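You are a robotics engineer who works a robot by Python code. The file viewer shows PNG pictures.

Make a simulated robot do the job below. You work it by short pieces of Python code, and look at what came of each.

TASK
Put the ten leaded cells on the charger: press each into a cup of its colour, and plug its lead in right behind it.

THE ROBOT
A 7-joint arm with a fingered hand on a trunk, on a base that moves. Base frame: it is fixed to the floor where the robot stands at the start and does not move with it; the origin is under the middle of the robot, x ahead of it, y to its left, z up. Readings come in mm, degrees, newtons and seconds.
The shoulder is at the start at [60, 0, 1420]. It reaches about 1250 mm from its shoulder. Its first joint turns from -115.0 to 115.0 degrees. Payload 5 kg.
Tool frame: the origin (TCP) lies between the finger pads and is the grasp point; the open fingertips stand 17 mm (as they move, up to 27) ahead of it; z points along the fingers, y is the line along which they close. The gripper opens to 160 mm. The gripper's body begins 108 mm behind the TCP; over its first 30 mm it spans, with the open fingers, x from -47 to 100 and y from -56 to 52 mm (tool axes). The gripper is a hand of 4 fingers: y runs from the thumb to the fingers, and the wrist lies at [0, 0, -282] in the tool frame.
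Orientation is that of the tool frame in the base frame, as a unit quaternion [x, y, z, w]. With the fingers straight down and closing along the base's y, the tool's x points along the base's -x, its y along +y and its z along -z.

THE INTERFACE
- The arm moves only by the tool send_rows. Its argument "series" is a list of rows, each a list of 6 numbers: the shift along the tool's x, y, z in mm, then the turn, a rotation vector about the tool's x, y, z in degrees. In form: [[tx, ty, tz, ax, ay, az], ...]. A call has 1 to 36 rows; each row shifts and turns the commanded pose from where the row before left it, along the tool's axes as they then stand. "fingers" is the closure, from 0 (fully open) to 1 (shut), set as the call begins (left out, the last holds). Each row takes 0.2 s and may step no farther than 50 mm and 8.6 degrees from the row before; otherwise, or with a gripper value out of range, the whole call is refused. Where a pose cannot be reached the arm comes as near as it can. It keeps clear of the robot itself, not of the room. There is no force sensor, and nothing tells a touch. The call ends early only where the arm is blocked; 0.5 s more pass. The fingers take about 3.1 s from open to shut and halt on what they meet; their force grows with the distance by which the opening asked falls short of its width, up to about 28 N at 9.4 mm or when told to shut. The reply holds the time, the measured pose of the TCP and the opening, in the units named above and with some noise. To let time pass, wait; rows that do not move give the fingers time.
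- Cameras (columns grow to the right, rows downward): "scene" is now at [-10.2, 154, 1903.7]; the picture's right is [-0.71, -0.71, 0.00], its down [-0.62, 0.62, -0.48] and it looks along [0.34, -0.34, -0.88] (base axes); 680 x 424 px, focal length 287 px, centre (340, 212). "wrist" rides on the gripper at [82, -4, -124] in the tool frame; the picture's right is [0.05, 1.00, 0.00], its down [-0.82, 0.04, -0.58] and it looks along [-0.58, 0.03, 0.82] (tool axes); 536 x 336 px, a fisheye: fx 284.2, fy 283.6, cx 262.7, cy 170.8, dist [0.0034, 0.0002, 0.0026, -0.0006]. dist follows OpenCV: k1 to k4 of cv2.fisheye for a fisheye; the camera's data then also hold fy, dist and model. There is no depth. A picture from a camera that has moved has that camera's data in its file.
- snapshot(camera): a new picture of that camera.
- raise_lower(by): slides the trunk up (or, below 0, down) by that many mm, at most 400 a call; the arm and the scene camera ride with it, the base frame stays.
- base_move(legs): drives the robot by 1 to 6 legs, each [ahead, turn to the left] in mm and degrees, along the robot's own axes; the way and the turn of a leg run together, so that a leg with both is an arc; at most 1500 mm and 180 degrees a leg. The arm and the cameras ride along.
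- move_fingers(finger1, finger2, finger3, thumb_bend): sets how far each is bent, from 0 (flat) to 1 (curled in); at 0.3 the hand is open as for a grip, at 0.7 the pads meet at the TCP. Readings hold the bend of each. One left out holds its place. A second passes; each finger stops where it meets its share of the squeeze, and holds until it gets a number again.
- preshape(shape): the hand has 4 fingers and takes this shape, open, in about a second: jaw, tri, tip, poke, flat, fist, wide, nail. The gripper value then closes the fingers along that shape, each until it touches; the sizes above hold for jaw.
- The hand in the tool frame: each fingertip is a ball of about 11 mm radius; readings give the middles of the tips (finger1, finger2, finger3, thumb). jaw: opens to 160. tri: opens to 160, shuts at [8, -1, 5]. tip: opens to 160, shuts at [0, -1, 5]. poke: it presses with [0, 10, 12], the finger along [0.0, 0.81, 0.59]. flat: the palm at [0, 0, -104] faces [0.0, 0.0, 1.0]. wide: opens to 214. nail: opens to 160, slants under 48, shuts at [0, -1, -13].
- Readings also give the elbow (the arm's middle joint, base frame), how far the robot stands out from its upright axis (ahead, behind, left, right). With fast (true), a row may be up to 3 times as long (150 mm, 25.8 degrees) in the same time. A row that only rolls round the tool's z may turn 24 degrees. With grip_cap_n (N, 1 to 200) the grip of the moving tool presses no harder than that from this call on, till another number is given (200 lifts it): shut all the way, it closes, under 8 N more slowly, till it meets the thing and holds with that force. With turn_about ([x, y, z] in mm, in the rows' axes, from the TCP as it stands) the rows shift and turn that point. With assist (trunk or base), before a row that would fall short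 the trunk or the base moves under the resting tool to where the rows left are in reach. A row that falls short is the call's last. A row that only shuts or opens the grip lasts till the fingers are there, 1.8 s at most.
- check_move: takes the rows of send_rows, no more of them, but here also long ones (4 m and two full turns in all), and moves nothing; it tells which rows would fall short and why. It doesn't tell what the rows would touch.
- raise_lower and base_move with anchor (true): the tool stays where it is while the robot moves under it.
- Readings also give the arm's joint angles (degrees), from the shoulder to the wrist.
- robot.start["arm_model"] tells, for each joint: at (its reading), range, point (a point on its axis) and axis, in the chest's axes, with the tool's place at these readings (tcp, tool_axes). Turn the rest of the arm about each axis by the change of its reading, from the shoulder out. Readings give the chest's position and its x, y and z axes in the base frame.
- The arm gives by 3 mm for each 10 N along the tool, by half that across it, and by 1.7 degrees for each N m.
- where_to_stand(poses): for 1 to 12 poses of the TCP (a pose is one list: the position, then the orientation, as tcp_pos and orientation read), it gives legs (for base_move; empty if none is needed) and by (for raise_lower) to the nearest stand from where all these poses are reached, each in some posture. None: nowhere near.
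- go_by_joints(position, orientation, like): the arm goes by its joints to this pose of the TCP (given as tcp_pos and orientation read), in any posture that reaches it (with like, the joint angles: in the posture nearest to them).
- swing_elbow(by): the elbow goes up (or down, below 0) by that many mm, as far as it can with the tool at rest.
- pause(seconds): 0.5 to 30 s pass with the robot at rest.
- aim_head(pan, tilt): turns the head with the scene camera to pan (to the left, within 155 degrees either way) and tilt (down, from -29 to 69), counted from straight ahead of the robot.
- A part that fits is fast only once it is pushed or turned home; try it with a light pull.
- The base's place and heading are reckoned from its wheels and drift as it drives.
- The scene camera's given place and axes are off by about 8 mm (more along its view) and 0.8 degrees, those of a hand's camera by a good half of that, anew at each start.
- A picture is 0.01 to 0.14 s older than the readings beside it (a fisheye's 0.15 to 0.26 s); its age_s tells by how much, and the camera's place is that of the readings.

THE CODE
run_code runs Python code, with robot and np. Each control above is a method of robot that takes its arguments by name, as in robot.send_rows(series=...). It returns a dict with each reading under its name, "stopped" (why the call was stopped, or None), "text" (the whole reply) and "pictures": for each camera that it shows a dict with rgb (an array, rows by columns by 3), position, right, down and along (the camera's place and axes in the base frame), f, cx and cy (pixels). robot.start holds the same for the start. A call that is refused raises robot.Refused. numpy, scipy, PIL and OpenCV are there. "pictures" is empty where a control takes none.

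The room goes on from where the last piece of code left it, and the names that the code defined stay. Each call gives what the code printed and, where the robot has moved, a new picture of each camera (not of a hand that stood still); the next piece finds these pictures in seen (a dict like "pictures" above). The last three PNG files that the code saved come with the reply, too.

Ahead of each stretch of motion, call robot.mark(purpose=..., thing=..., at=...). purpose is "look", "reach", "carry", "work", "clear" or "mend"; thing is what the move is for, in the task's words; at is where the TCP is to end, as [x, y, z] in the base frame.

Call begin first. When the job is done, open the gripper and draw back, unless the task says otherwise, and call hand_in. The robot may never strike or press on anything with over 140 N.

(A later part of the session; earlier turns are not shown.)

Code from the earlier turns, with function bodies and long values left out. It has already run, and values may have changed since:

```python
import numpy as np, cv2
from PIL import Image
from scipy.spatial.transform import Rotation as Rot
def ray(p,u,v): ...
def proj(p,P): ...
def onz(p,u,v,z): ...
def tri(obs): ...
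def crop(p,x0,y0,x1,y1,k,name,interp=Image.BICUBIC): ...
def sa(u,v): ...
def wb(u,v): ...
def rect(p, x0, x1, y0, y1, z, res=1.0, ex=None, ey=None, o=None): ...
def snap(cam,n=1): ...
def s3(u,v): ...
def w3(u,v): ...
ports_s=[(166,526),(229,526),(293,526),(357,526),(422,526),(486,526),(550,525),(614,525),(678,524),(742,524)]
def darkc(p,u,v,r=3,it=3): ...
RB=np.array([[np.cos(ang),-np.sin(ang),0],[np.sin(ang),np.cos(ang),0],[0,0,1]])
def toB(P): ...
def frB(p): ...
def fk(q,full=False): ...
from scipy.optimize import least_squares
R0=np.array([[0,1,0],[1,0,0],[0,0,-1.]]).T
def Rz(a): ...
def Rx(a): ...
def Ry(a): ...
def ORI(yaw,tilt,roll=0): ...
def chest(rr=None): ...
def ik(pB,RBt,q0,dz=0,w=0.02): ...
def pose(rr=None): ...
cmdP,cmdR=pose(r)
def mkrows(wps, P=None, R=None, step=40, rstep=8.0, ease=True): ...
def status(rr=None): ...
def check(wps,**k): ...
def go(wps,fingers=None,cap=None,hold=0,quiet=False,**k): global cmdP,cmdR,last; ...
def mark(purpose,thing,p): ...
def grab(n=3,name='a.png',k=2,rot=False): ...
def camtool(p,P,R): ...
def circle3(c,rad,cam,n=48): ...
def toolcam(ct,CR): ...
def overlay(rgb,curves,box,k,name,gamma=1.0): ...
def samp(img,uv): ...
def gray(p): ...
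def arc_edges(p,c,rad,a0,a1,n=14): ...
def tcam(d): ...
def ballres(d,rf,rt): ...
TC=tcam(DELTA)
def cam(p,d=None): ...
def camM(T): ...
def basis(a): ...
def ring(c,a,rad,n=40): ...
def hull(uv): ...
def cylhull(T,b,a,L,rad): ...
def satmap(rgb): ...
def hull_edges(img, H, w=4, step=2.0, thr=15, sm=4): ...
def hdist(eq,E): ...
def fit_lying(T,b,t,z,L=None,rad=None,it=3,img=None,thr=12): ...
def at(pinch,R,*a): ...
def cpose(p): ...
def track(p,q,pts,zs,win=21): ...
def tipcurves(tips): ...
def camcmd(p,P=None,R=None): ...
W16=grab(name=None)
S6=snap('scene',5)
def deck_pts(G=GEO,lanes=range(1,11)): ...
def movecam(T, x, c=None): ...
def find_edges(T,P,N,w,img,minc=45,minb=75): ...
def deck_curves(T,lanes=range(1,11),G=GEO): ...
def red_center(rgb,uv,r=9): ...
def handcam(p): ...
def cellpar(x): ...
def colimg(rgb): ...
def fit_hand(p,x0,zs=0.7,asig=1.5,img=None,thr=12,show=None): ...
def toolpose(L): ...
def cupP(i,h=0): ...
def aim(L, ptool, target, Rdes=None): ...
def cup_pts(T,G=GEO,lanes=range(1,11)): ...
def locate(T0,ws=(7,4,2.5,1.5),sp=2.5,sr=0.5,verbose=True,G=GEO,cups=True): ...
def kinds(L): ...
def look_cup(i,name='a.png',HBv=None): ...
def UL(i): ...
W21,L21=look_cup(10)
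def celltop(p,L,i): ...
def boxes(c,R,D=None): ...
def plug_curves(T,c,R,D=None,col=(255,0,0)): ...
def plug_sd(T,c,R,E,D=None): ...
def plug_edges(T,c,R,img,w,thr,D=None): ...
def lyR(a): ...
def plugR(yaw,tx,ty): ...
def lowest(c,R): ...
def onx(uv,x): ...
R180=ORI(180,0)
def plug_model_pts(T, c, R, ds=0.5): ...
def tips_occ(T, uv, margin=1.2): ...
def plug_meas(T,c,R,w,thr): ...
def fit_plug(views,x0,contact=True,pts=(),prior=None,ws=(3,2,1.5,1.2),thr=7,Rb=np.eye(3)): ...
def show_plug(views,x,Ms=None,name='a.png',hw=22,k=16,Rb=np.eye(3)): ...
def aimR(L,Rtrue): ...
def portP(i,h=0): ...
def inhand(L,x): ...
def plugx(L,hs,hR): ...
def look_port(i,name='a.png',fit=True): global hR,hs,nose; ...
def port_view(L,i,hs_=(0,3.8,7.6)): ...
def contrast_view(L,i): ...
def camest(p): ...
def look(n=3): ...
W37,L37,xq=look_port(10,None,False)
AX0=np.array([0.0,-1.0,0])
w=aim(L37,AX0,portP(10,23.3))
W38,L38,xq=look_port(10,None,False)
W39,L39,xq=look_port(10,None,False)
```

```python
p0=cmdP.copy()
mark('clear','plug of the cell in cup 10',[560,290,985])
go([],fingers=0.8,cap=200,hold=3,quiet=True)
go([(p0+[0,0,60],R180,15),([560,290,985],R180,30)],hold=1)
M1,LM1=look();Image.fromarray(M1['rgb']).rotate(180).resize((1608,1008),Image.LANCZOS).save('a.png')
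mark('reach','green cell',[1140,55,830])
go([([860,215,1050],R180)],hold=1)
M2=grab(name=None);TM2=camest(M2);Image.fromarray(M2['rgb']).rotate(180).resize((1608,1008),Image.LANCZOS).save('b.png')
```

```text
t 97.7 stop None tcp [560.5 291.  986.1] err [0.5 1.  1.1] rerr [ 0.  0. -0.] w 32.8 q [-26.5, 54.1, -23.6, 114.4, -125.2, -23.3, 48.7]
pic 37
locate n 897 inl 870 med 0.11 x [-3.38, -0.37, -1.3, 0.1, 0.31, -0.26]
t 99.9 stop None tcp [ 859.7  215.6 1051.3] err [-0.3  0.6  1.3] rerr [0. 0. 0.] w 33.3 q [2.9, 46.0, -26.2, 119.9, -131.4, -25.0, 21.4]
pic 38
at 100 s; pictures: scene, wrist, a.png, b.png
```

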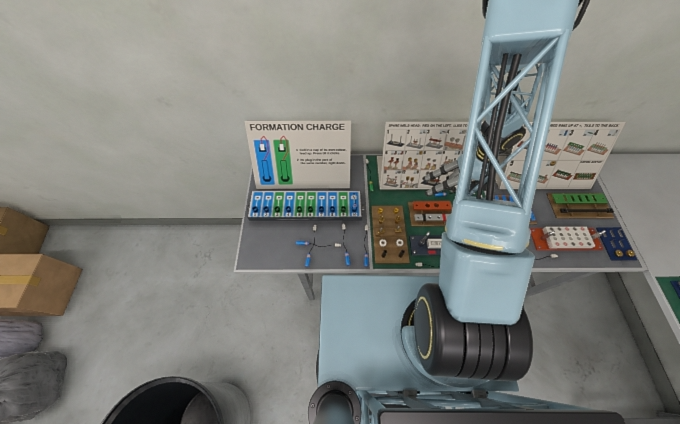

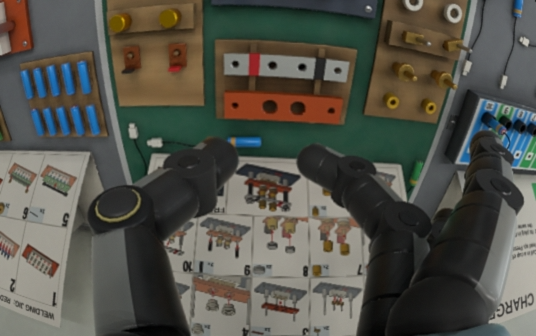

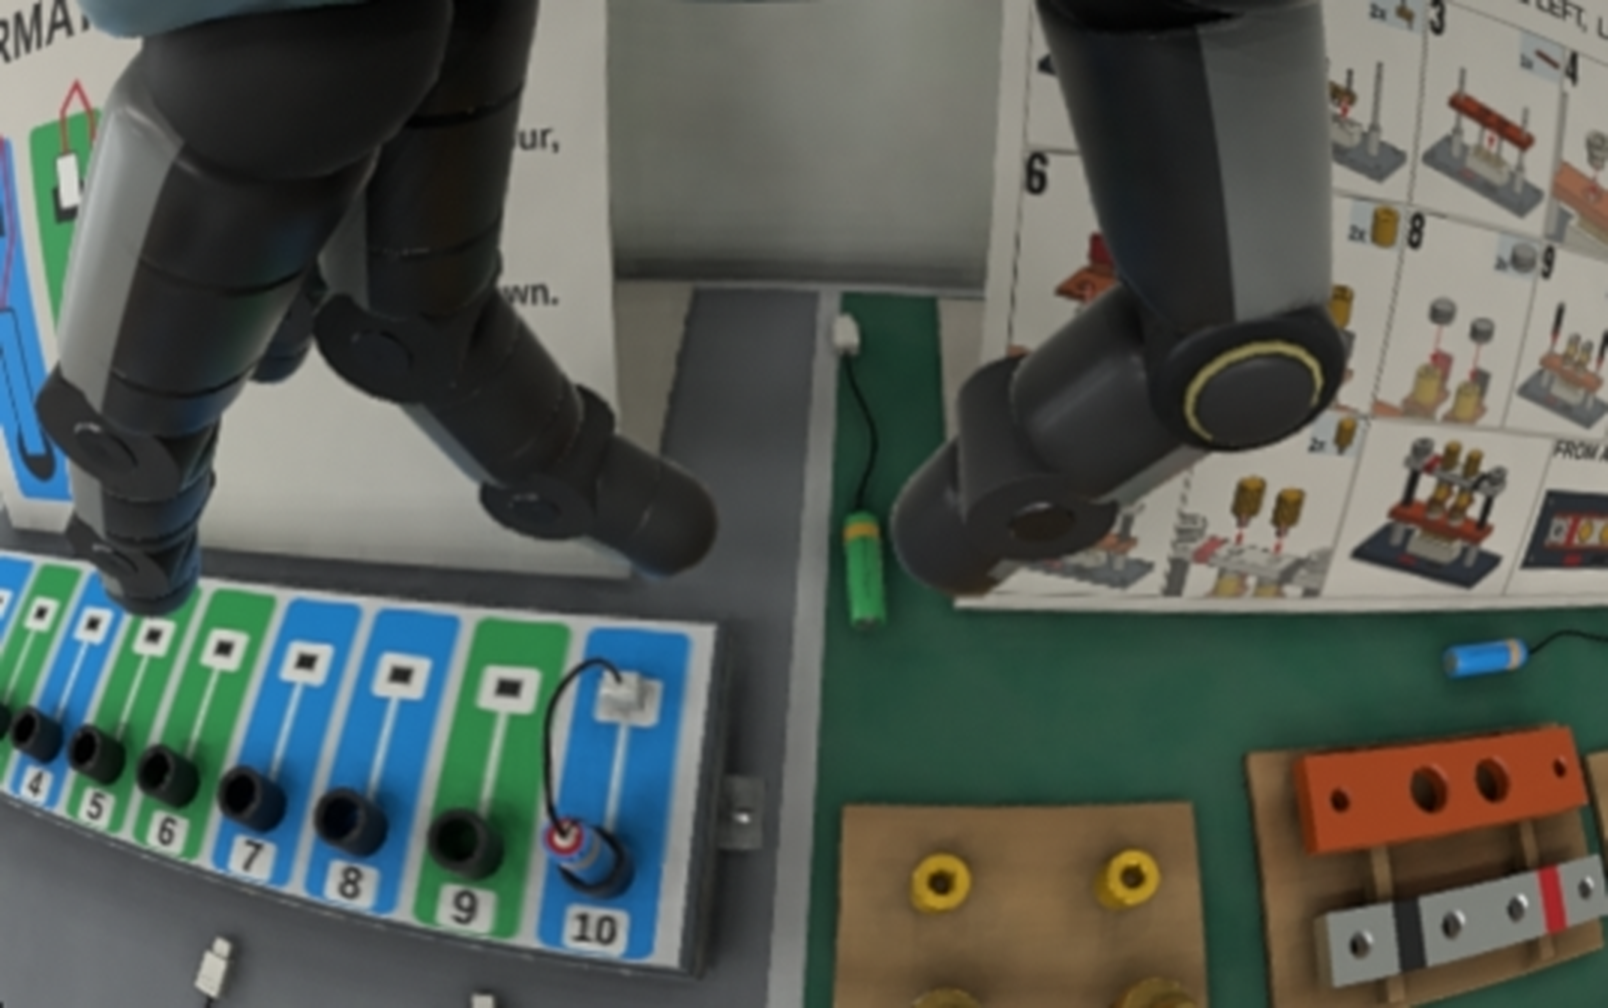

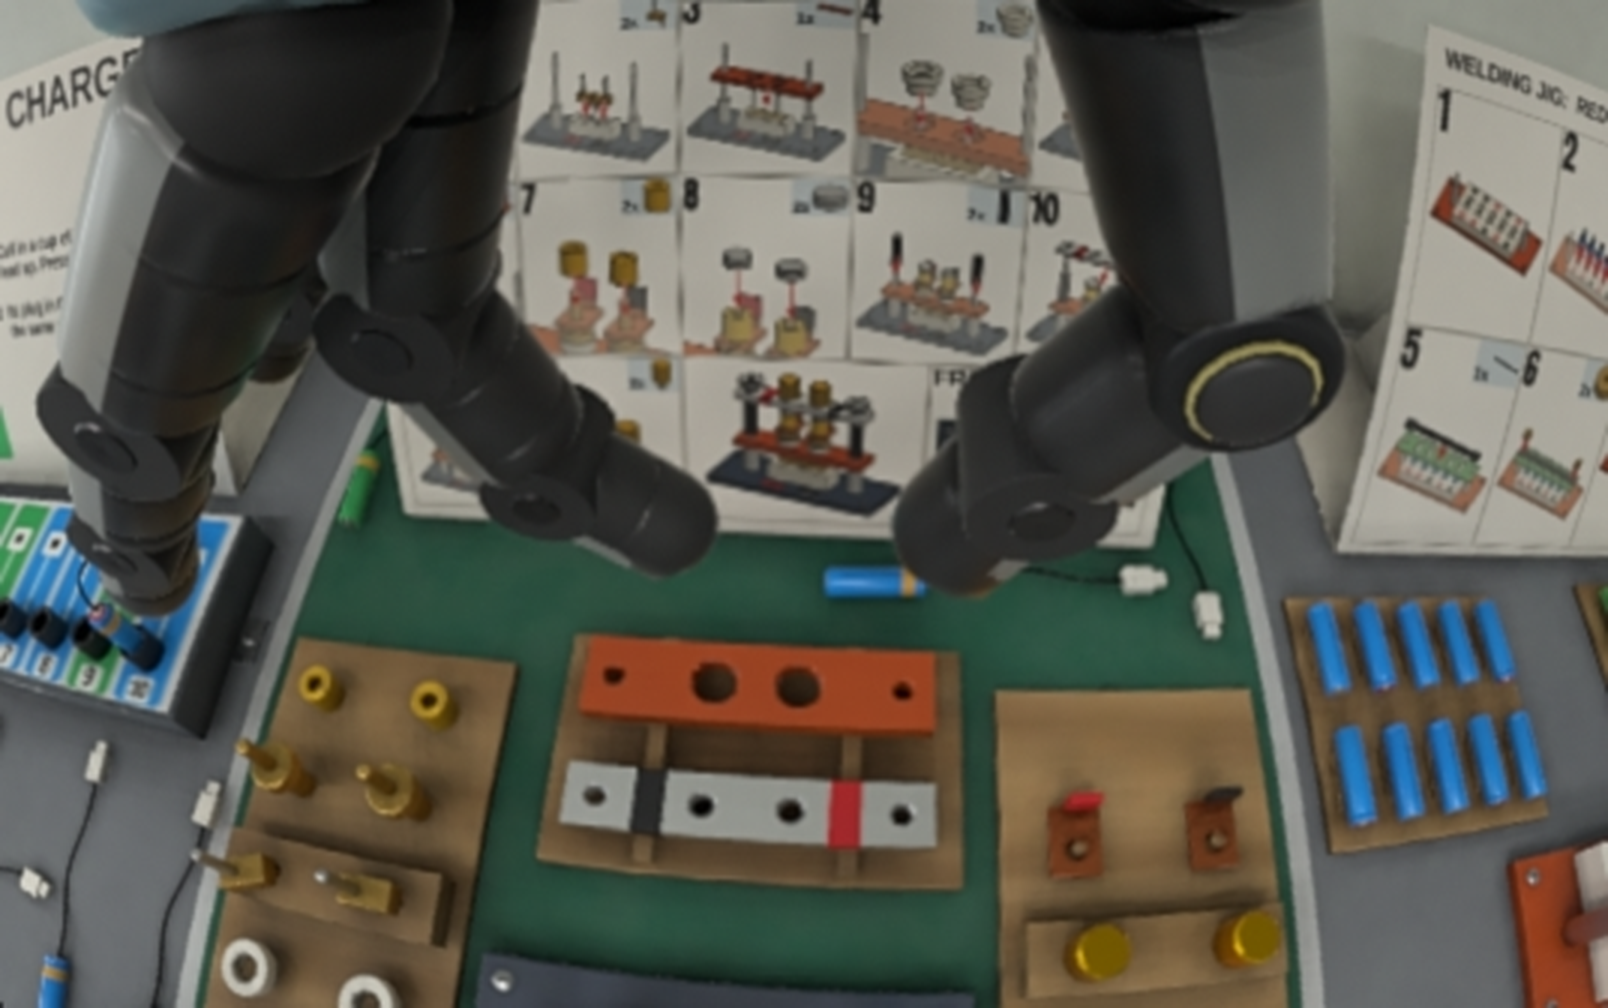

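```python
def m(T,u,v): return (T,535-((u+.5)/3-.5),335-((v+.5)/3-.5))
ZT=796.0
print(tri([m(LM1,955,603),m(TM2,402,512)]),tri([m(LM1,940,880),m(TM2,315,684)]),tri([m(LM1,1450,663),m(TM2,826,582)]),tri([m(LM1,1340,800),m(TM2,613,676)]),tri([m(LM1,843,805),m(TM2,300,638)]))
for n,T,uv,z in [('sign1 BR',LM1,(630,577),ZT),('sign1 base back',LM1,(692,288),ZT),('sign2 BL',LM1,(955,603),ZT),('sign2 base back',LM1,(938,297),ZT),('G1 bot',LM1,(868,618),803),('G1 top',LM1,(860,515),803),('G1 plug',LM1,(846,333),800),('board TL',LM1,(843,805),801),('tab',LM1,(762,812),798),
  ('sign2 BR',TM2,(1152,547),ZT),('sign3 BL',TM2,(1340,553),ZT),('E bot',TM2,(826,582),803),('E top',TM2,(926,582),803),('E plug',TM2,(1143,580),800),('G4 plug',TM2,(1208,613),800),('G4 lead',TM2,(1172,510),798),('cells board TL',TM2,(1285,598),800),('board3 TL',TM2,(996,691),800),('board3 TR',TM2,(1249,689),800),('board2 TR',TM2,(959,653),800),('orange TR',TM2,(934,655),822),('orange TL',TM2,(586,635),822),('board1 TR',TM2,(517,663),800),('D plug',TM2,(207,803),800)]:
    print(n,onz(*m(T,*uv),z))
# scene camera fixed to the wrist map
def sceneB(p):
    M=RB.T@np.array([p['right'],p['down'],p['along']]).T
    return dict(position=toB(p['position']),right=M[:,0],down=M[:,1],along=M[:,2],f=p['f'],cx=p['cx'],cy=p['cy'],rgb=p['rgb'])
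SB=sceneB(S6)
def s6(u,v): return np.array([350+(u+.5)/6-.5,150+(v+.5)/6-.5])
corr=[(s6(180,236),onz(*m(LM1,955,603),ZT)),(s6(133,337),onz(*m(LM1,843,805),801)),(s6(738,234),onz(*m(TM2,1152,547),ZT)),(s6(898,234),onz(*m(TM2,1340,553),ZT)),(s6(638,332),onz(*m(TM2,996,691),800)),(s6(783,280),onz(*m(TM2,1208,613),800))]+[(np.array(s3(*a)[1:]),portP(i+1)) for i,a in enumerate(ports_s)]
def mvS(x):
    Q=Rot.from_rotvec(np.radians(x[3:6])).as_matrix();T=dict(SB);T['position']=SB['position']+x[:3]
    for k in('right','down','along'):T[k]=Q@SB[k]
    return T
o=least_squares(lambda x:np.r_[np.concatenate([proj(mvS(x),P)-uv for uv,P in corr])/.3,x[:3]/10,x[3:]/.8],np.zeros(6));print(o.x,o.fun[:-6]*.3)
SC=mvS(o.x)
for n,uv,z in [('G3 bot',(982,644),803),('G3 top',(1060,642),803),('G3 plug',(1226,635),800),('G2 bot',(675,686),803),('G2 top',(597,685),803),('G2 plug',(413,686),800),('D top',(98,622),803),('D bot',(97,699),803),('board1 BL',(152,678),801),('plate BL',(372,628),805),('plate BR',(686,624),805),('board3 BL',(713,677),801),('red BL',(1120,600),803),('rod1',(432,560),806),('rod2',(625,558),806),('edge',(900,710),796)]:
    print(n,onz(SC,*s6(*uv),z))
Image.fromarray(rect(SC,480,1380,-20,600,800,0.6)).save('a.png')
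```

```text
(array([615. , 370. , 802.6]), [1.2, 1.2]) (array([606. , 252.8, 816. ]), [0.9, 0.9]) (array([862.7, 341.3, 801.4]), [0.3, 0.3]) (array([766.9, 274.9, 819.8]), [0.6, 0.6]) (array([571.8, 284.7, 796.8]), [0.6, 0.6])
sign1 BR [475.6 380.2 796. ]
sign1 base back [475.9 569.7 796. ]
sign2 BL [616.2 374.9 796. ]
sign2 base back [615.9 568.7 796. ]
G1 bot [579.  362.7 803. ]
G1 top [574.5 413.4 803. ]
G1 plug [564.8 531.4 800. ]
board TL [571.8 284.2 801. ]
tab [541.8 280.5 798. ]
sign2 BR [1044.1  375.   796. ]
sign3 BL [1172.6  375.2  796. ]
E bot [862.8 340.8 803. ]
E top [913.9 343.5 803. ]
E plug [1033.5  351.   800. ]
G4 plug [1069.2  331.4  800. ]
G4 lead [1060.4  399.6  798. ]
cells board TL [1121.1  341.4  800. ]
board3 TL [948.2 285.5 800. ]
board3 TR [1085.9  286.5  800. ]
board2 TR [930.4 305.4 800. ]
orange TR [915.  293.7 822. ]
orange TL [750.6 293.2 822. ]
board1 TR [709.9 284.2 800. ]
D plug [545.  178.8 800. ]
[-7.5 -3.3 -5.3  0.  -1.   0.2] [-0.4 -0.1 -0.8 -0.1 -0.4 -0.   0.5 -0.2 -0.2  0.3  0.2 -0.  -0.3  0.1 -0.   0.   0.1  0.   0.2 -0.   0.1 -0.1  0.2 -0.1  0.2  0.   0.2 -0.   0.2  0.1  0.2
  0.1]
G3 bot [1131.4   43.8  803. ]
G3 top [1184.9   44.8  803. ]
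G3 plug [1302.5   49.8  800. ]
G2 bot [917.2  16.5 803. ]
G2 top [865.3  17.7 803. ]
G2 plug [743.8  19.  800. ]
D top [537.2  64.1 803. ]
D bot [533.6  11.1 803. ]
board1 BL [571.   25.7 801. ]
plate BL [720.5  57.7 805. ]
plate BR [933.   58.8 805. ]
board3 BL [944.9  23.1 801. ]
red BL [1236.    74.3  803. ]
rod1 [767.8 105.7 806. ]
rod2 [900.8 106.2 806. ]
edge [1067.3    1.   796. ]
at 100 s; pictures: a.png
```

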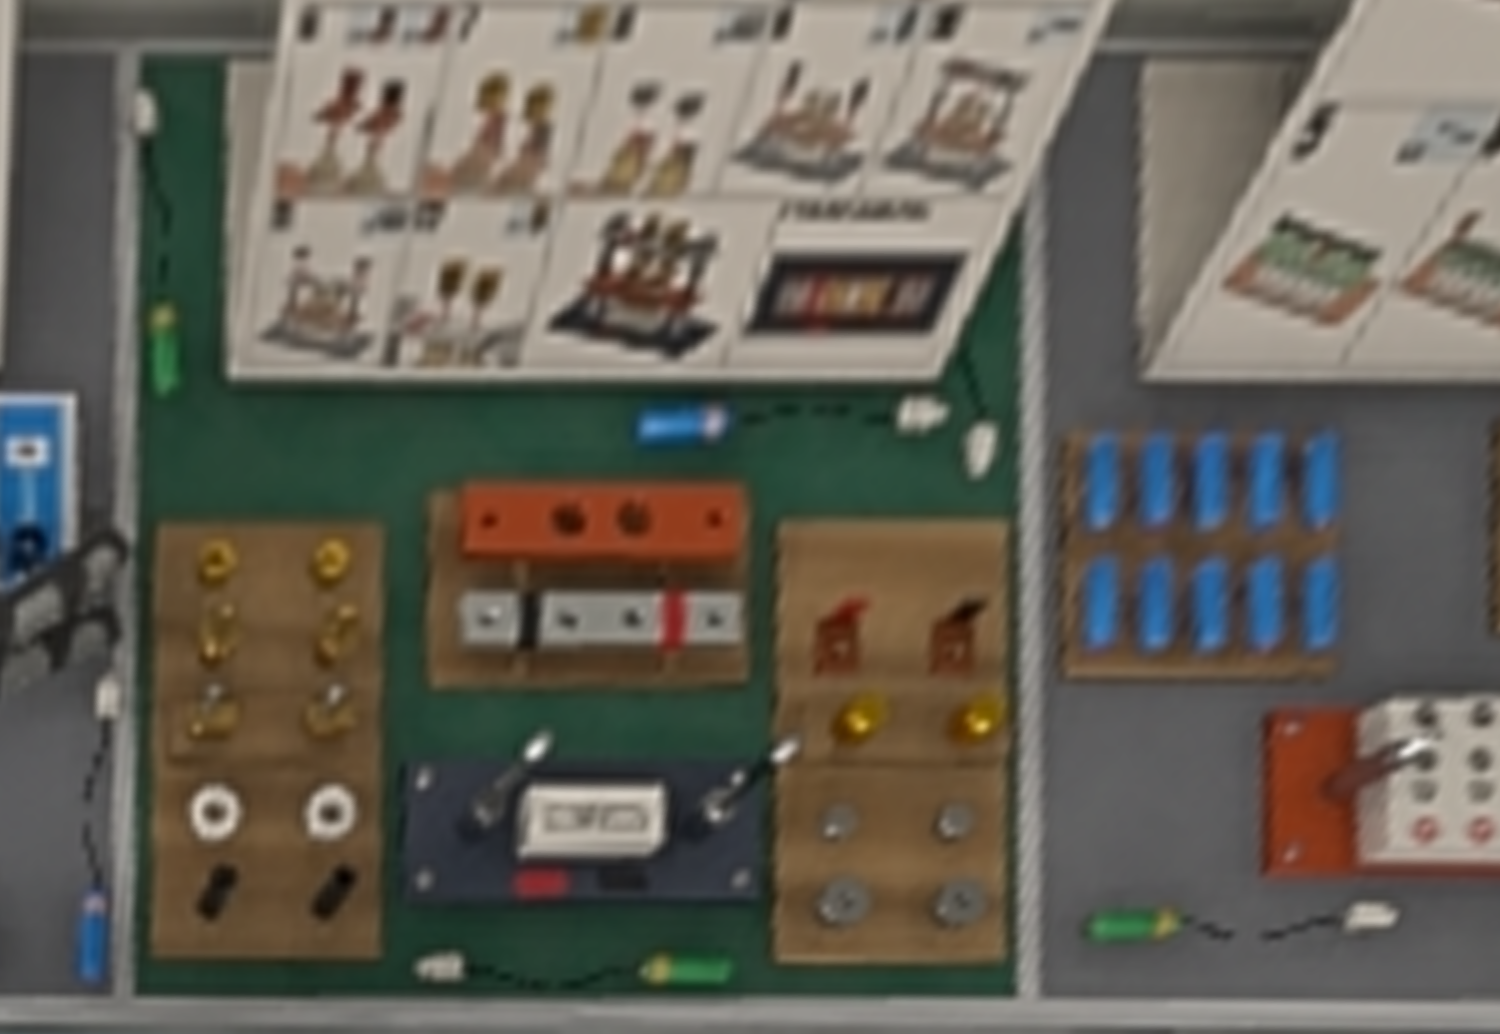

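```python
def cell_R(a): return ORI(np.degrees(np.arctan2(a[1],a[0]))-90,0)
def fit_cell(T,b,t,z0=797.,it=3,thr=10):
    # lying cell with known size; also gives the height of what it lies on
    img=np.maximum(satmap(T['rgb']),0);b=np.array(b,float);t=np.array(t,float)
    x=np.array([b[0],b[1],np.arctan2(*(t-b)[[1,0]]),z0])
    par=lambda x:(np.array([x[0],x[1],x[3]+7]),np.array([np.cos(x[2]),np.sin(x[2]),0]),48.6,7.0)
    for i in range(it+1):
        E=hull_edges(img,cylhull(T,*par(x))[0],w=(8,4,2.5,2)[i],step=1.2,thr=thr)
        o=least_squares(lambda x:np.r_[hdist(cylhull(T,*par(x))[1],E)/.5,(x[3]-z0)/(.2 if i<2 else .8)],x,loss='cauchy',f_scale=(4,2,1,1)[i],x_scale=[1,1,.03,1]);x=o.x
    b,a,L,_=par(x);print('cell bottom',b,'dir %.1f'%np.degrees(x[2]),'surface %.1f'%x[3],'n',len(E),'med %.2f'%(np.median(abs(o.fun))*.5))
    return b,a,x[3]
def show_cell(T,b,a,name='a.png',tips=None):
    overlay(T['rgb'],[cylhull(T,b,a,48.6,7)[0]]+(tipcurves(tips) if tips else []),(170,70,370,250),5,name,0.7)
G3b,G3t=np.array([1133,44,803.]),np.array([1183,45,803.]);a=(G3t-G3b)/np.linalg.norm(G3t-G3b)
Rc=cell_R(a);pk=G3t-11*a
path=[([1060,110,1010],ORI(235,0)),([pk[0],pk[1],900],Rc),([pk[0],pk[1],822],Rc,15)]
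check(path)
mark('reach','green cell',[pk[0],pk[1],797])
last=robot.preshape(shape='nail')
go(path,fingers=0.85,hold=3,step=30)
p=grab(name=None);T=camcmd(p);print(p['tips'],cpose(p)[0]-cmdP)
b,a,zs=fit_cell(T,G3b,G3t);show_cell(T,b,a,tips=p['tips'])
```

```text
17 every row is in reach
fingertips at the last pose, as now bent (base frame): [[-138.0, -230.0, 839.0], [-65.0, -302.0, 817.0], [-85.0, -202.0, 838.0], [-39.0, -351.0, 819.0]]
t 105.3 stop None tcp [1173.3   46.1  824. ] err [1.3 1.3 2. ] rerr [0. 0. 0.] w 25.0 q [48.3, 72.0, -13.0, 94.9, -137.2, -18.2, -95.9]
pic 39
[[30.0, 124.6, -14.3], [0.2, 22.1, -12.5], [-29.9, 124.9, -14.6], [0.1, -24.3, -14.5]] [-0.  -0.1  2.4]
cell bottom [1120.6   42.2  799.4] dir 2.8 surface 792.4 n 98 med 0.18
at 105 s; pictures: scene, wrist, a.png
```

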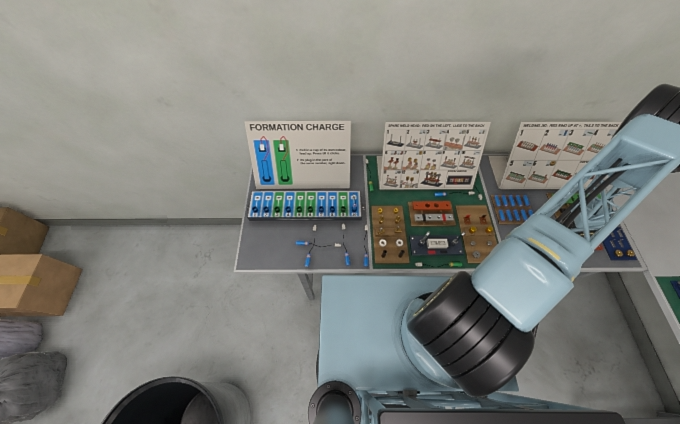

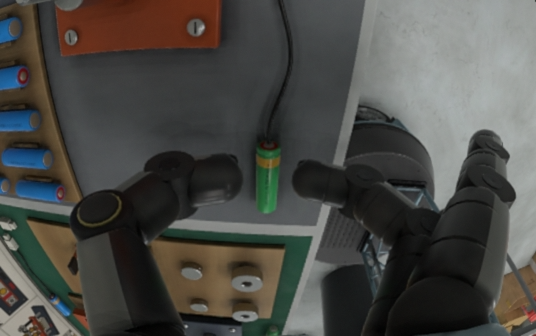

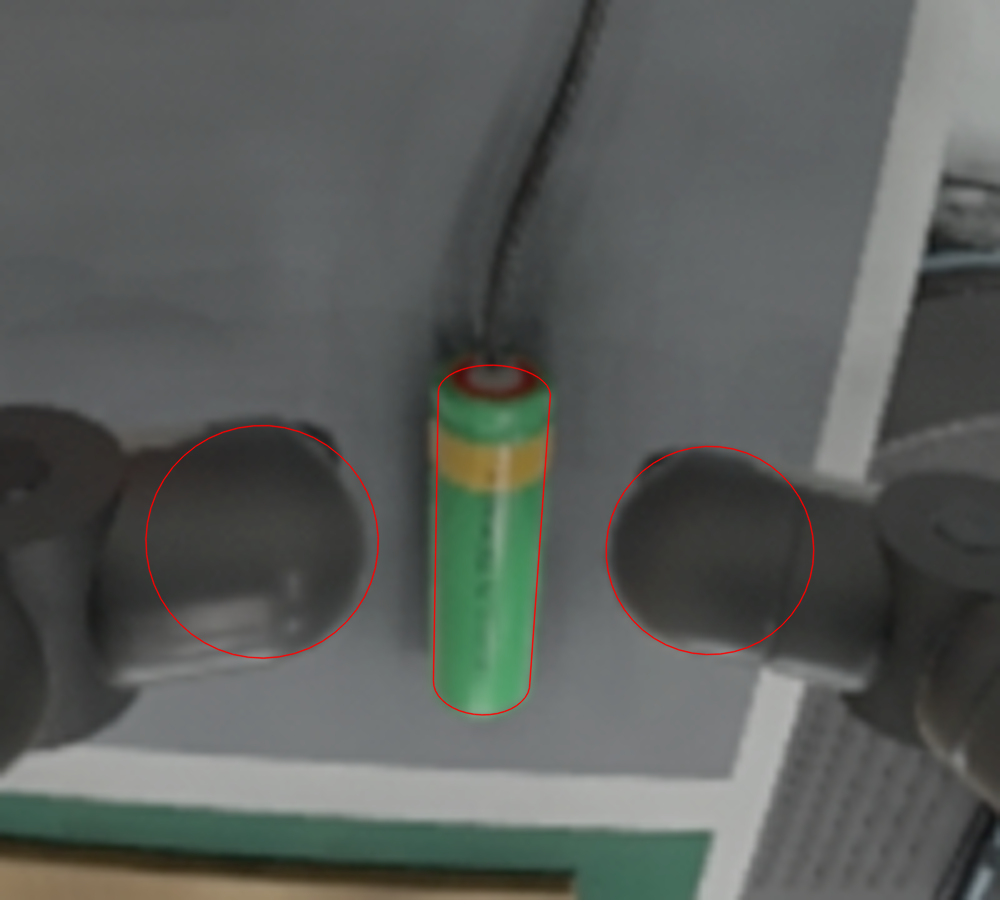

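```python
def fit_cell(T,b,t,z0=797.,zs=.15,thr=10):
    img=np.maximum(satmap(T['rgb']),0);b=np.array(b,float);t=np.array(t,float)
    x=np.array([b[0],b[1],np.arctan2(*(t-b)[[1,0]]),z0])
    par=lambda x:(np.array([x[0],x[1],x[3]+7]),np.array([np.cos(x[2]),np.sin(x[2]),0]),48.6,6.9)
    for i in range(4):
        E=hull_edges(img,cylhull(T,*par(x))[0],w=(8,4,2.5,2)[i],step=1.2,thr=thr)
        o=least_squares(lambda x:np.r_[hdist(cylhull(T,*par(x))[1],E)/.5,[(x[3]-z0)/zs]*10],x,loss='cauchy',f_scale=(4,2,1,1)[i],x_scale=[1,1,.03,1]);x=o.x
    b,a,L,_=par(x);print('cell bottom',b,'dir %.1f'%np.degrees(x[2]),'surface %.1f'%x[3],'n',len(E),'med %.2f'%(np.median(abs(o.fun))*.5))
    return b,a,x[3]
def zoff(p): return (p['tcp'][0][2]+cpose(p)[0][2])/2-cmdP[2]
zo=zoff(p);b,a,zs=fit_cell(T,b,b+48*a,797-zo)
Rc=cell_R(a);pk=b+(48.6-11)*a+1.2*Rc[:,1]
go([([pk[0],pk[1],812],Rc,8),([pk[0],pk[1],796.6-zo],Rc,6)])
p=grab(name=None);T=camcmd(p);print(p['tips'],cpose(p)[0]-cmdP)
b,a,zs=fit_cell(T,b,b+48*a,cmdP[2]-.4,zs=2);show_cell(T,b,a,tips=p['tips']);print('top in tool',cmdR.T@(b+48.6*a-cmdP))
```

```text
cell bottom [1122.8   42.4  801.8] dir 2.8 surface 794.8 n 99 med 0.19
t 106.6 stop None tcp [1160.8   43.5  797.1] err [0.4 0.4 2.7] rerr [0.  0.  0.2] w 26.0 q [49.2, 74.3, -11.1, 94.4, -137.0, -15.6, -98.1]
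pic 40
[[30.0, 124.6, -14.3], [0.2, 22.1, -12.5], [-29.9, 124.9, -14.6], [0.1, -24.3, -14.5]] [ 1.  -0.2  3.5]
cell bottom [1125.    43.2  800. ] dir 2.4 surface 793.0 n 81 med 0.19
top in tool [13.2 -1.5 -5.6]
at 107 s; pictures: scene, wrist, a.png
```

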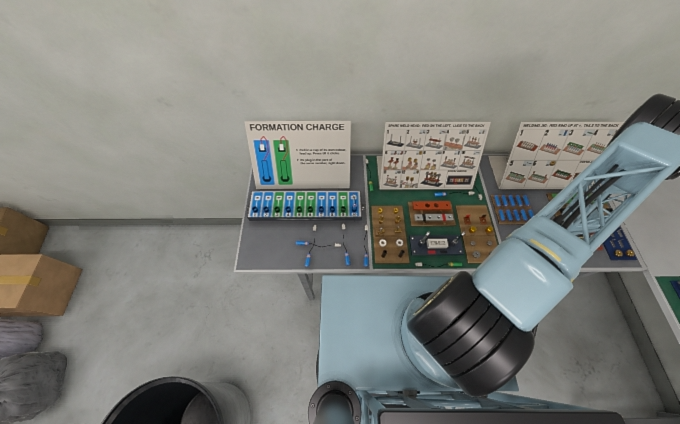

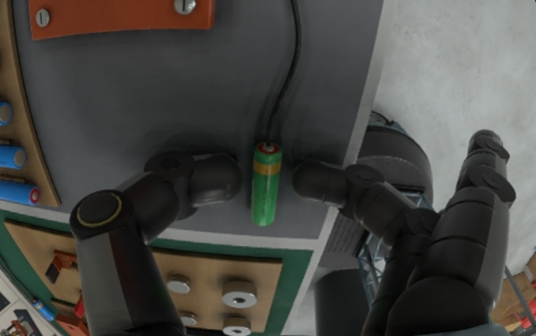

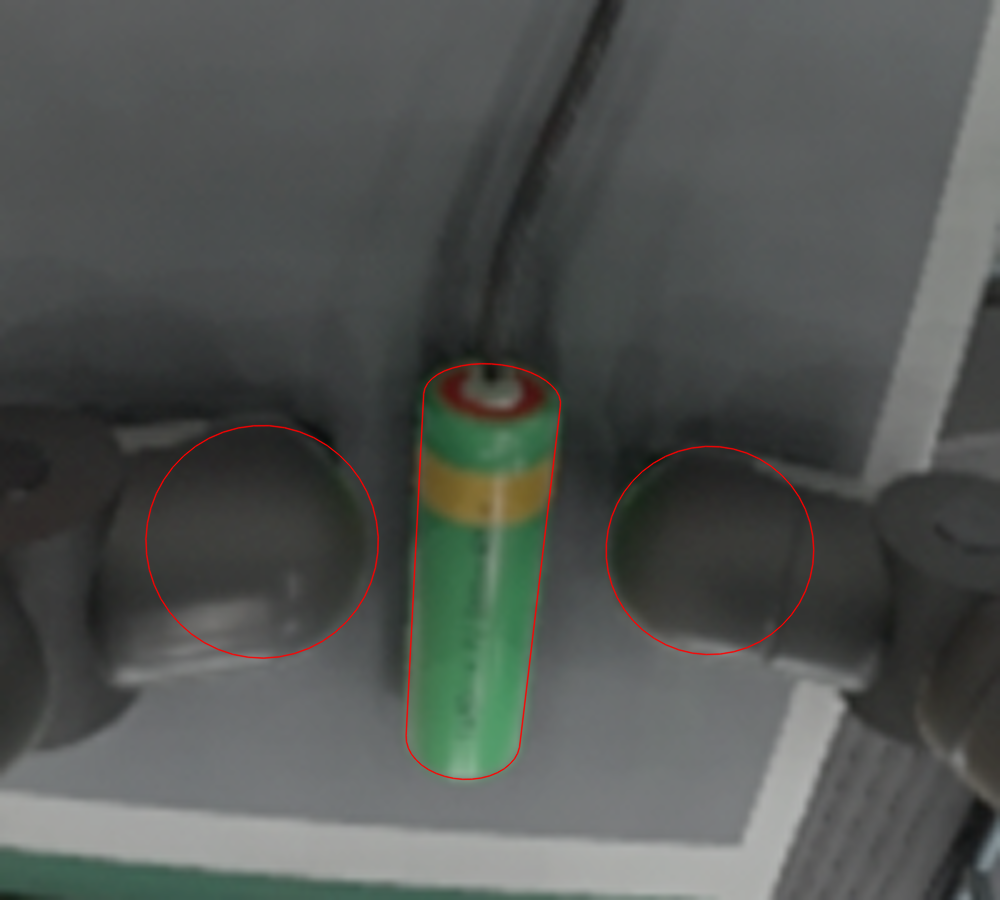

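```python
go([(cmdP+2.2*a+[0,0,0.3],cmdR)],fingers=1.0,cap=5,hold=6);print(last['fingertips'])
mark('carry','green cell',cmdP+[0,0,40])
go([(cmdP+[0,0,16],cmdR,6)],quiet=True)
go([(cmdP+[0,0,24],cmdR,5)],fingers=1.0,cap=18)
p=grab(name=None);print(p['tips'])
def red2x(p,z=-7.9):
    rc=red_center(p['rgb'],proj(TC,[11.5,-2.3,z]),r=11);rc=red_center(p['rgb'],rc)
    o,d=ray(TC,*(rc+[0,0.5]));return o+d*(z-o[2])/d[2]
print(red2x(p),red2x(W16),red2x(W21))
xh,E=fit_hand(p,list(red2x(p))+[0,0],zs=.3,asig=2)
Image.fromarray(np.hstack([overlay(q['rgb'],[cylhull(TC,*cellpar(xh))[0]],(225,135,305,240),9,None,0.7) for q in (p,W16)])).save('a.png')
```

```text
t 108.4 stop None tcp [1163.5   44.6  796.5] err [0.9 1.4 1.8] rerr [ 0.1 -0.1  0.1] w 11.3 q [49.2, 74.4, -11.2, 94.1, -137.0, -15.9, -98.1]
[[29.8, 108.1, -3.5], [0.4, 14.4, -13.9], [-30.1, 111.5, -3.3], [0.1, -19.6, -15.8]]
t 110.9 stop None tcp [1162.9   43.8  835.8] err [0.3 0.6 1.1] rerr [0.  0.  0.1] w 7.6 q [48.1, 70.5, -12.6, 97.1, -137.0, -17.4, -98.0]
pic 41
[[29.8, 94.1, 4.3], [0.4, 13.0, -13.1], [-30.1, 95.8, 4.2], [-0.4, -16.4, -14.8]]
[ 9.5 -3.1 -7.9] [11.5 -2.2 -7.9] [12.  -2.3 -7.9]
hand fit top [10.61, -2.28, -7.9] ang [-0.42, -0.03] bottom [-38.39, -1.92, -7.87] n 51 med 0.12
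at 111 s; pictures: scene, wrist, a.png
```

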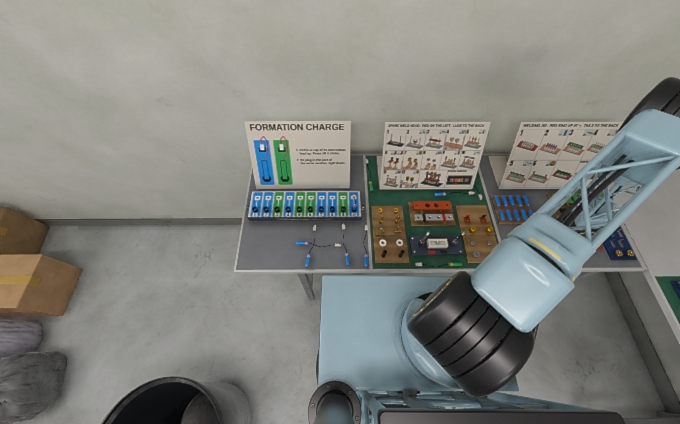

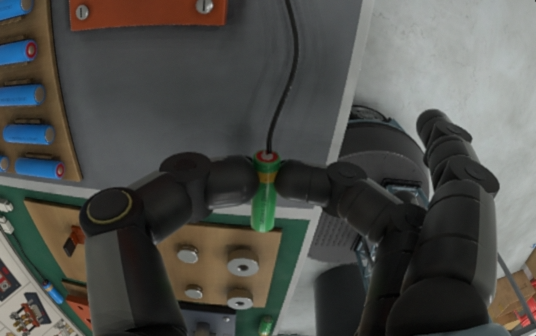

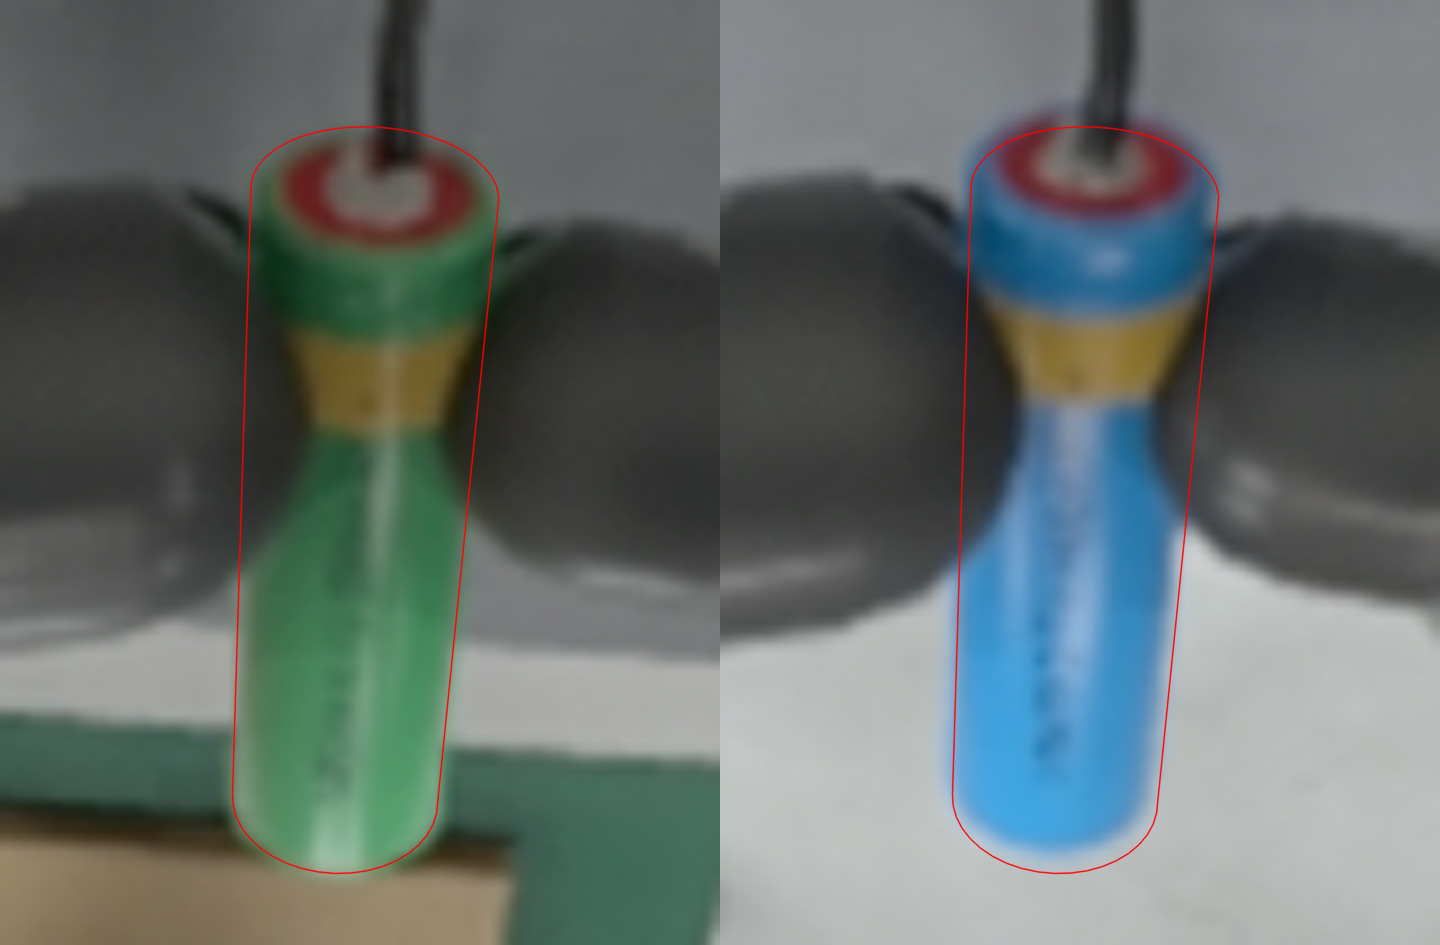

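```python
HB=np.array([-38.6,-2.0,-9.2]);xh=np.array([10.4,-2.3,-9.2,0,0])
Ri=ORI(-40,90)
def cuppose(i,h,R=None,d=(0,0)):
    R=Ri if R is None else R
    return cupP(i,h)+[d[0],d[1],0]-R@HB,R
path=[([1130,40,975],ORI(-85,5)),([850,25,1030],ORI(-70,30)),([540,120,1000],ORI(-48,75)),cuppose(9,70,d=(-12,-8))+(20,)]
check(path,step=35,rstep=7)
mark('carry','green cell',cuppose(9,0)[0])
go(path,step=35,rstep=7,hold=3)
p,L=look();crop(p,150,70,370,280,5,'a.png',Image.LANCZOS)
Sx=snap('scene',3);crop(Sx,310,170,400,240,12,'b.png',Image.LANCZOS)
```

```text
30 would fall short: row 11, 12, 13, 14, 15, 16, 17, 18, 19, 20, 21 (row 11: joint 4 at its end (1 is at the shoulder); short by 23.0 mm and 2.0 degrees; another posture of the arm reaches the last pose; with assist the robot looks for a place from which the rows are in reach)
fingertips at the last pose, as now bent (base frame): [[594.0, -153.0, 973.0], [678.0, -155.0, 943.0], [594.0, -153.0, 913.0], [707.0, -160.0, 943.0]]
t 113.6 stop None tcp [ 920.9   29.  1026.1] err [ 477.4 -216.1   82.9] rerr [-36.3  55.7 -29.5] w 7.4 q [47.1, 45.7, 13.7, 146.7, -143.0, 39.4, -91.4]
pic 42
numpy/_core/fromnumeric.py:3860: RuntimeWarning: Mean of empty slice.
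  return _methods._mean(a, axis=axis, dtype=dtype,
numpy/_core/_methods.py:144: RuntimeWarning: invalid value encountered in scalar divide
  ret = ret.dtype.type(ret / rcount)
locate n 0 inl 0 med nan x [0.0, 0.0, 0.0, 0.0, 0.0, 0.0]
at 114 s; pictures: scene, wrist, a.png, b.png
```

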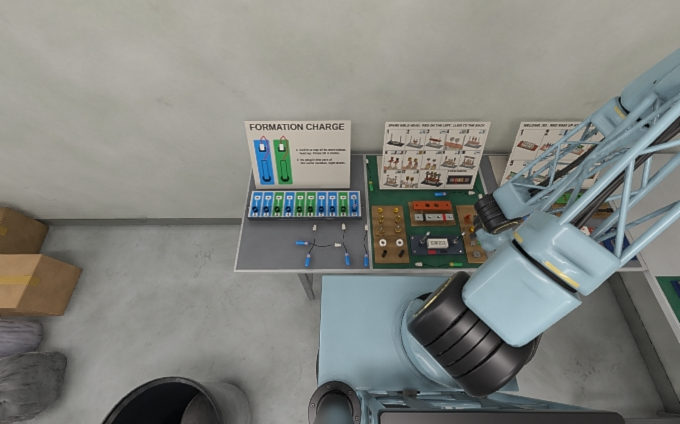

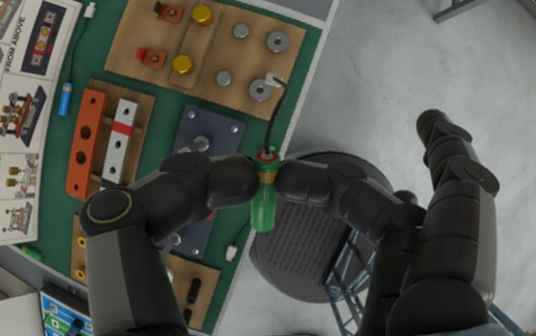

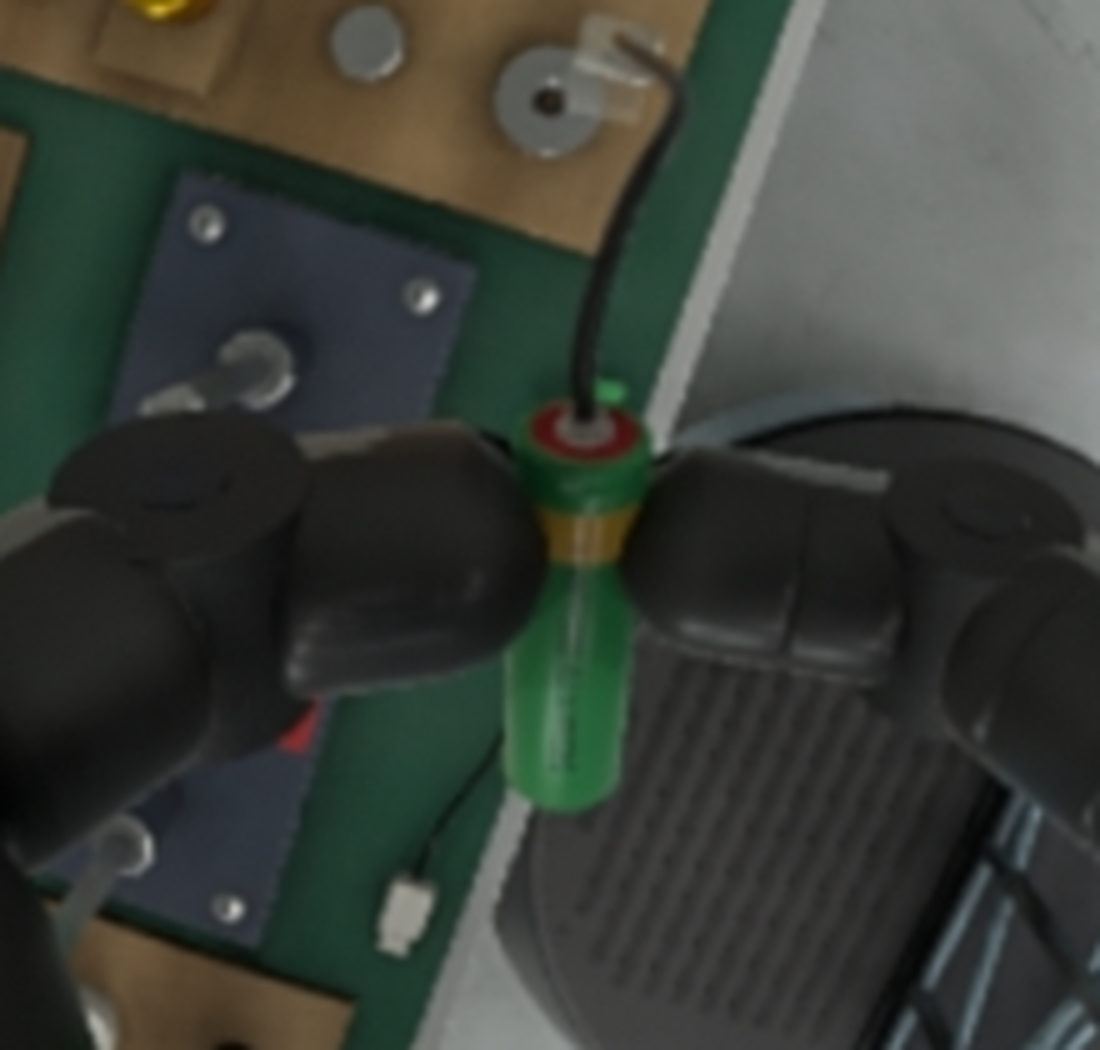

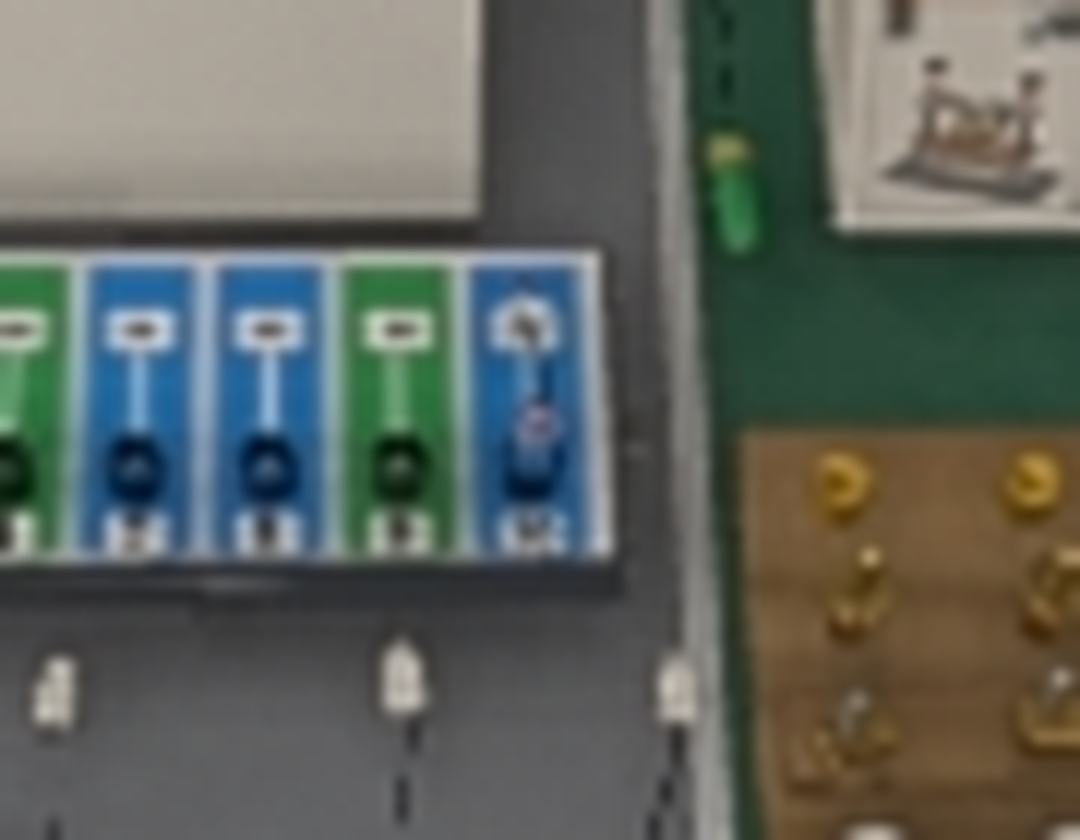

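```python
import re
def true_cmd():
    t=robot.check_move(series=[[0]*6])['text']
    F=np.array(eval(t[t.index('[['):t.index(']]')+2]));F=toB(F);A=np.array(last['fingertips'])
    return F,A
F,A=true_cmd();P,R=pose();print(F-(P+A@R.T))
for nm,b_,t_ in [('rod1',(432,560),(472,493)),('rod2',(625,558),(686,497))]:
    B=onz(SC,*s6(*b_),806);o,d=ray(SC,*s6(*t_));print(nm,o+d*((B-o)[:2]@d[:2])/(d[:2]@d[:2]))
cmdP,cmdR=cpose(grab(n=1,name=None));cmdP=(cmdP+P)/2
def ok(rows):
    t=robot.check_move(series=rows[:36])['text']
    return t.startswith('every row'),t.split('\n')[0]
def check(wps,**k):
    rows,p,R=mkrows(wps,**k);g,t=ok(rows);print(len(rows),t[:260]);return g
def go(wps,fingers=None,cap=None,hold=0,quiet=False,**k):
    global cmdP,cmdR,last
    rows,p,R=mkrows(wps,**k) if wps else ([],cmdP,cmdR)
    n=len(rows);rows=rows+[[0.]*6]*hold
    kw={}
    if fingers is not None: kw['fingers']=float(fingers)
    if cap is not None: kw['grip_cap_n']=cap
    for i in range(0,len(rows),36):
        if n:
            g,t=ok(rows[i:i+36])
            if not g:
                if i: cmdP,cmdR=pose()
                raise RuntimeError(t)
        last=robot.send_rows(series=rows[i:i+36],**kw);kw={}
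        if last['stopped']: break
    cmdP,cmdR=p,R
    if last['stopped'] or np.linalg.norm(pose()[0]-cmdP)>15:
        print('STOPPED',last['text']);status();cmdP,cmdR=pose();raise RuntimeError('stopped')
    if not quiet: status()
    return last
print(cmdP,Rot.from_matrix(R0.T@cmdR).as_rotvec(degrees=True))
end=cuppose(9,70,d=(-12,-8))+(20,)
for path in ([([860,150,1060],ORI(-65,30)),([600,190,1030],ORI(-48,70)),end],[([860,190,1065],ORI(-60,20)),([620,200,1040],ORI(-45,55)),end]):
    check(path,step=35,rstep=7)
```

```text
[[-1.5 -1.2 -0. ]
 [-2.8 -0.6 -0.1]
 [-2.6  0.4  0.6]
 [-1.6  0.8  0.5]]
rod1 [764.7 108.2 912.3]
rod2 [901.2 105.8 909.5]
pic 43
[ 921.4   29.5 1026.2] [-15.2  21.   72.4]
21 every row is in reach
23 every row is in reach
at 114 s; pictures: scene, wrist
```

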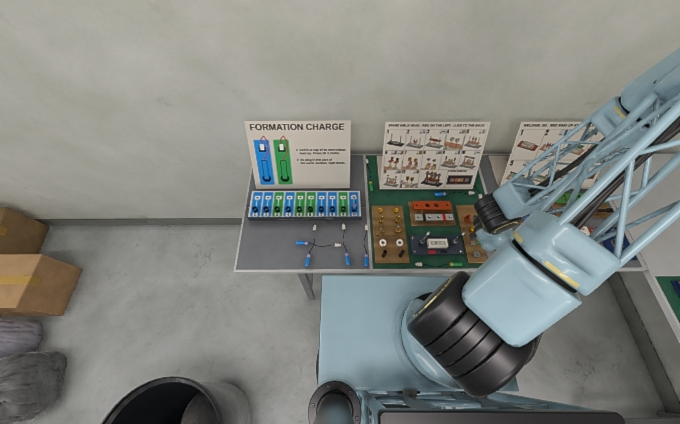

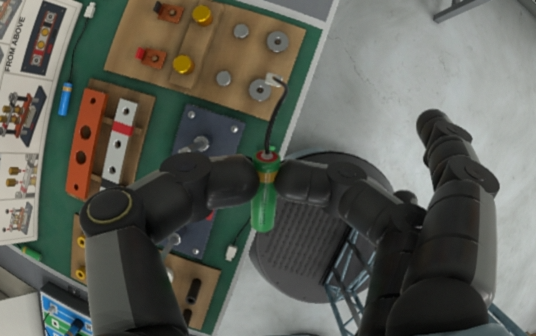

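```python
cmdP=P+(F-(P+A@R.T)).mean(0)
path=[([860,150,1060],ORI(-65,30)),([600,185,1045],ORI(-48,70)),([445,215,1010],Ri),end]
go(path,step=35,rstep=7,hold=4)
p,L=look();crop(p,150,70,370,280,5,'a.png',Image.LANCZOS)
Sx=snap('scene',3);crop(Sx,310,170,400,240,12,'b.png',Image.LANCZOS)
```

```text
t 119.3 stop None tcp [443.  246.1 941.8] err [-0.5  1.1 -1.4] rerr [-0.1 -0.2  0.2] w 7.1 q [-45.1, 87.1, 4.8, 102.1, -95.1, 95.7, -81.5]
pic 44
locate n 420 inl 407 med 0.20 x [0.3, -0.79, 1.19, -0.12, 0.1, 0.16]
at 119 s; pictures: scene, wrist, a.png, b.png
```

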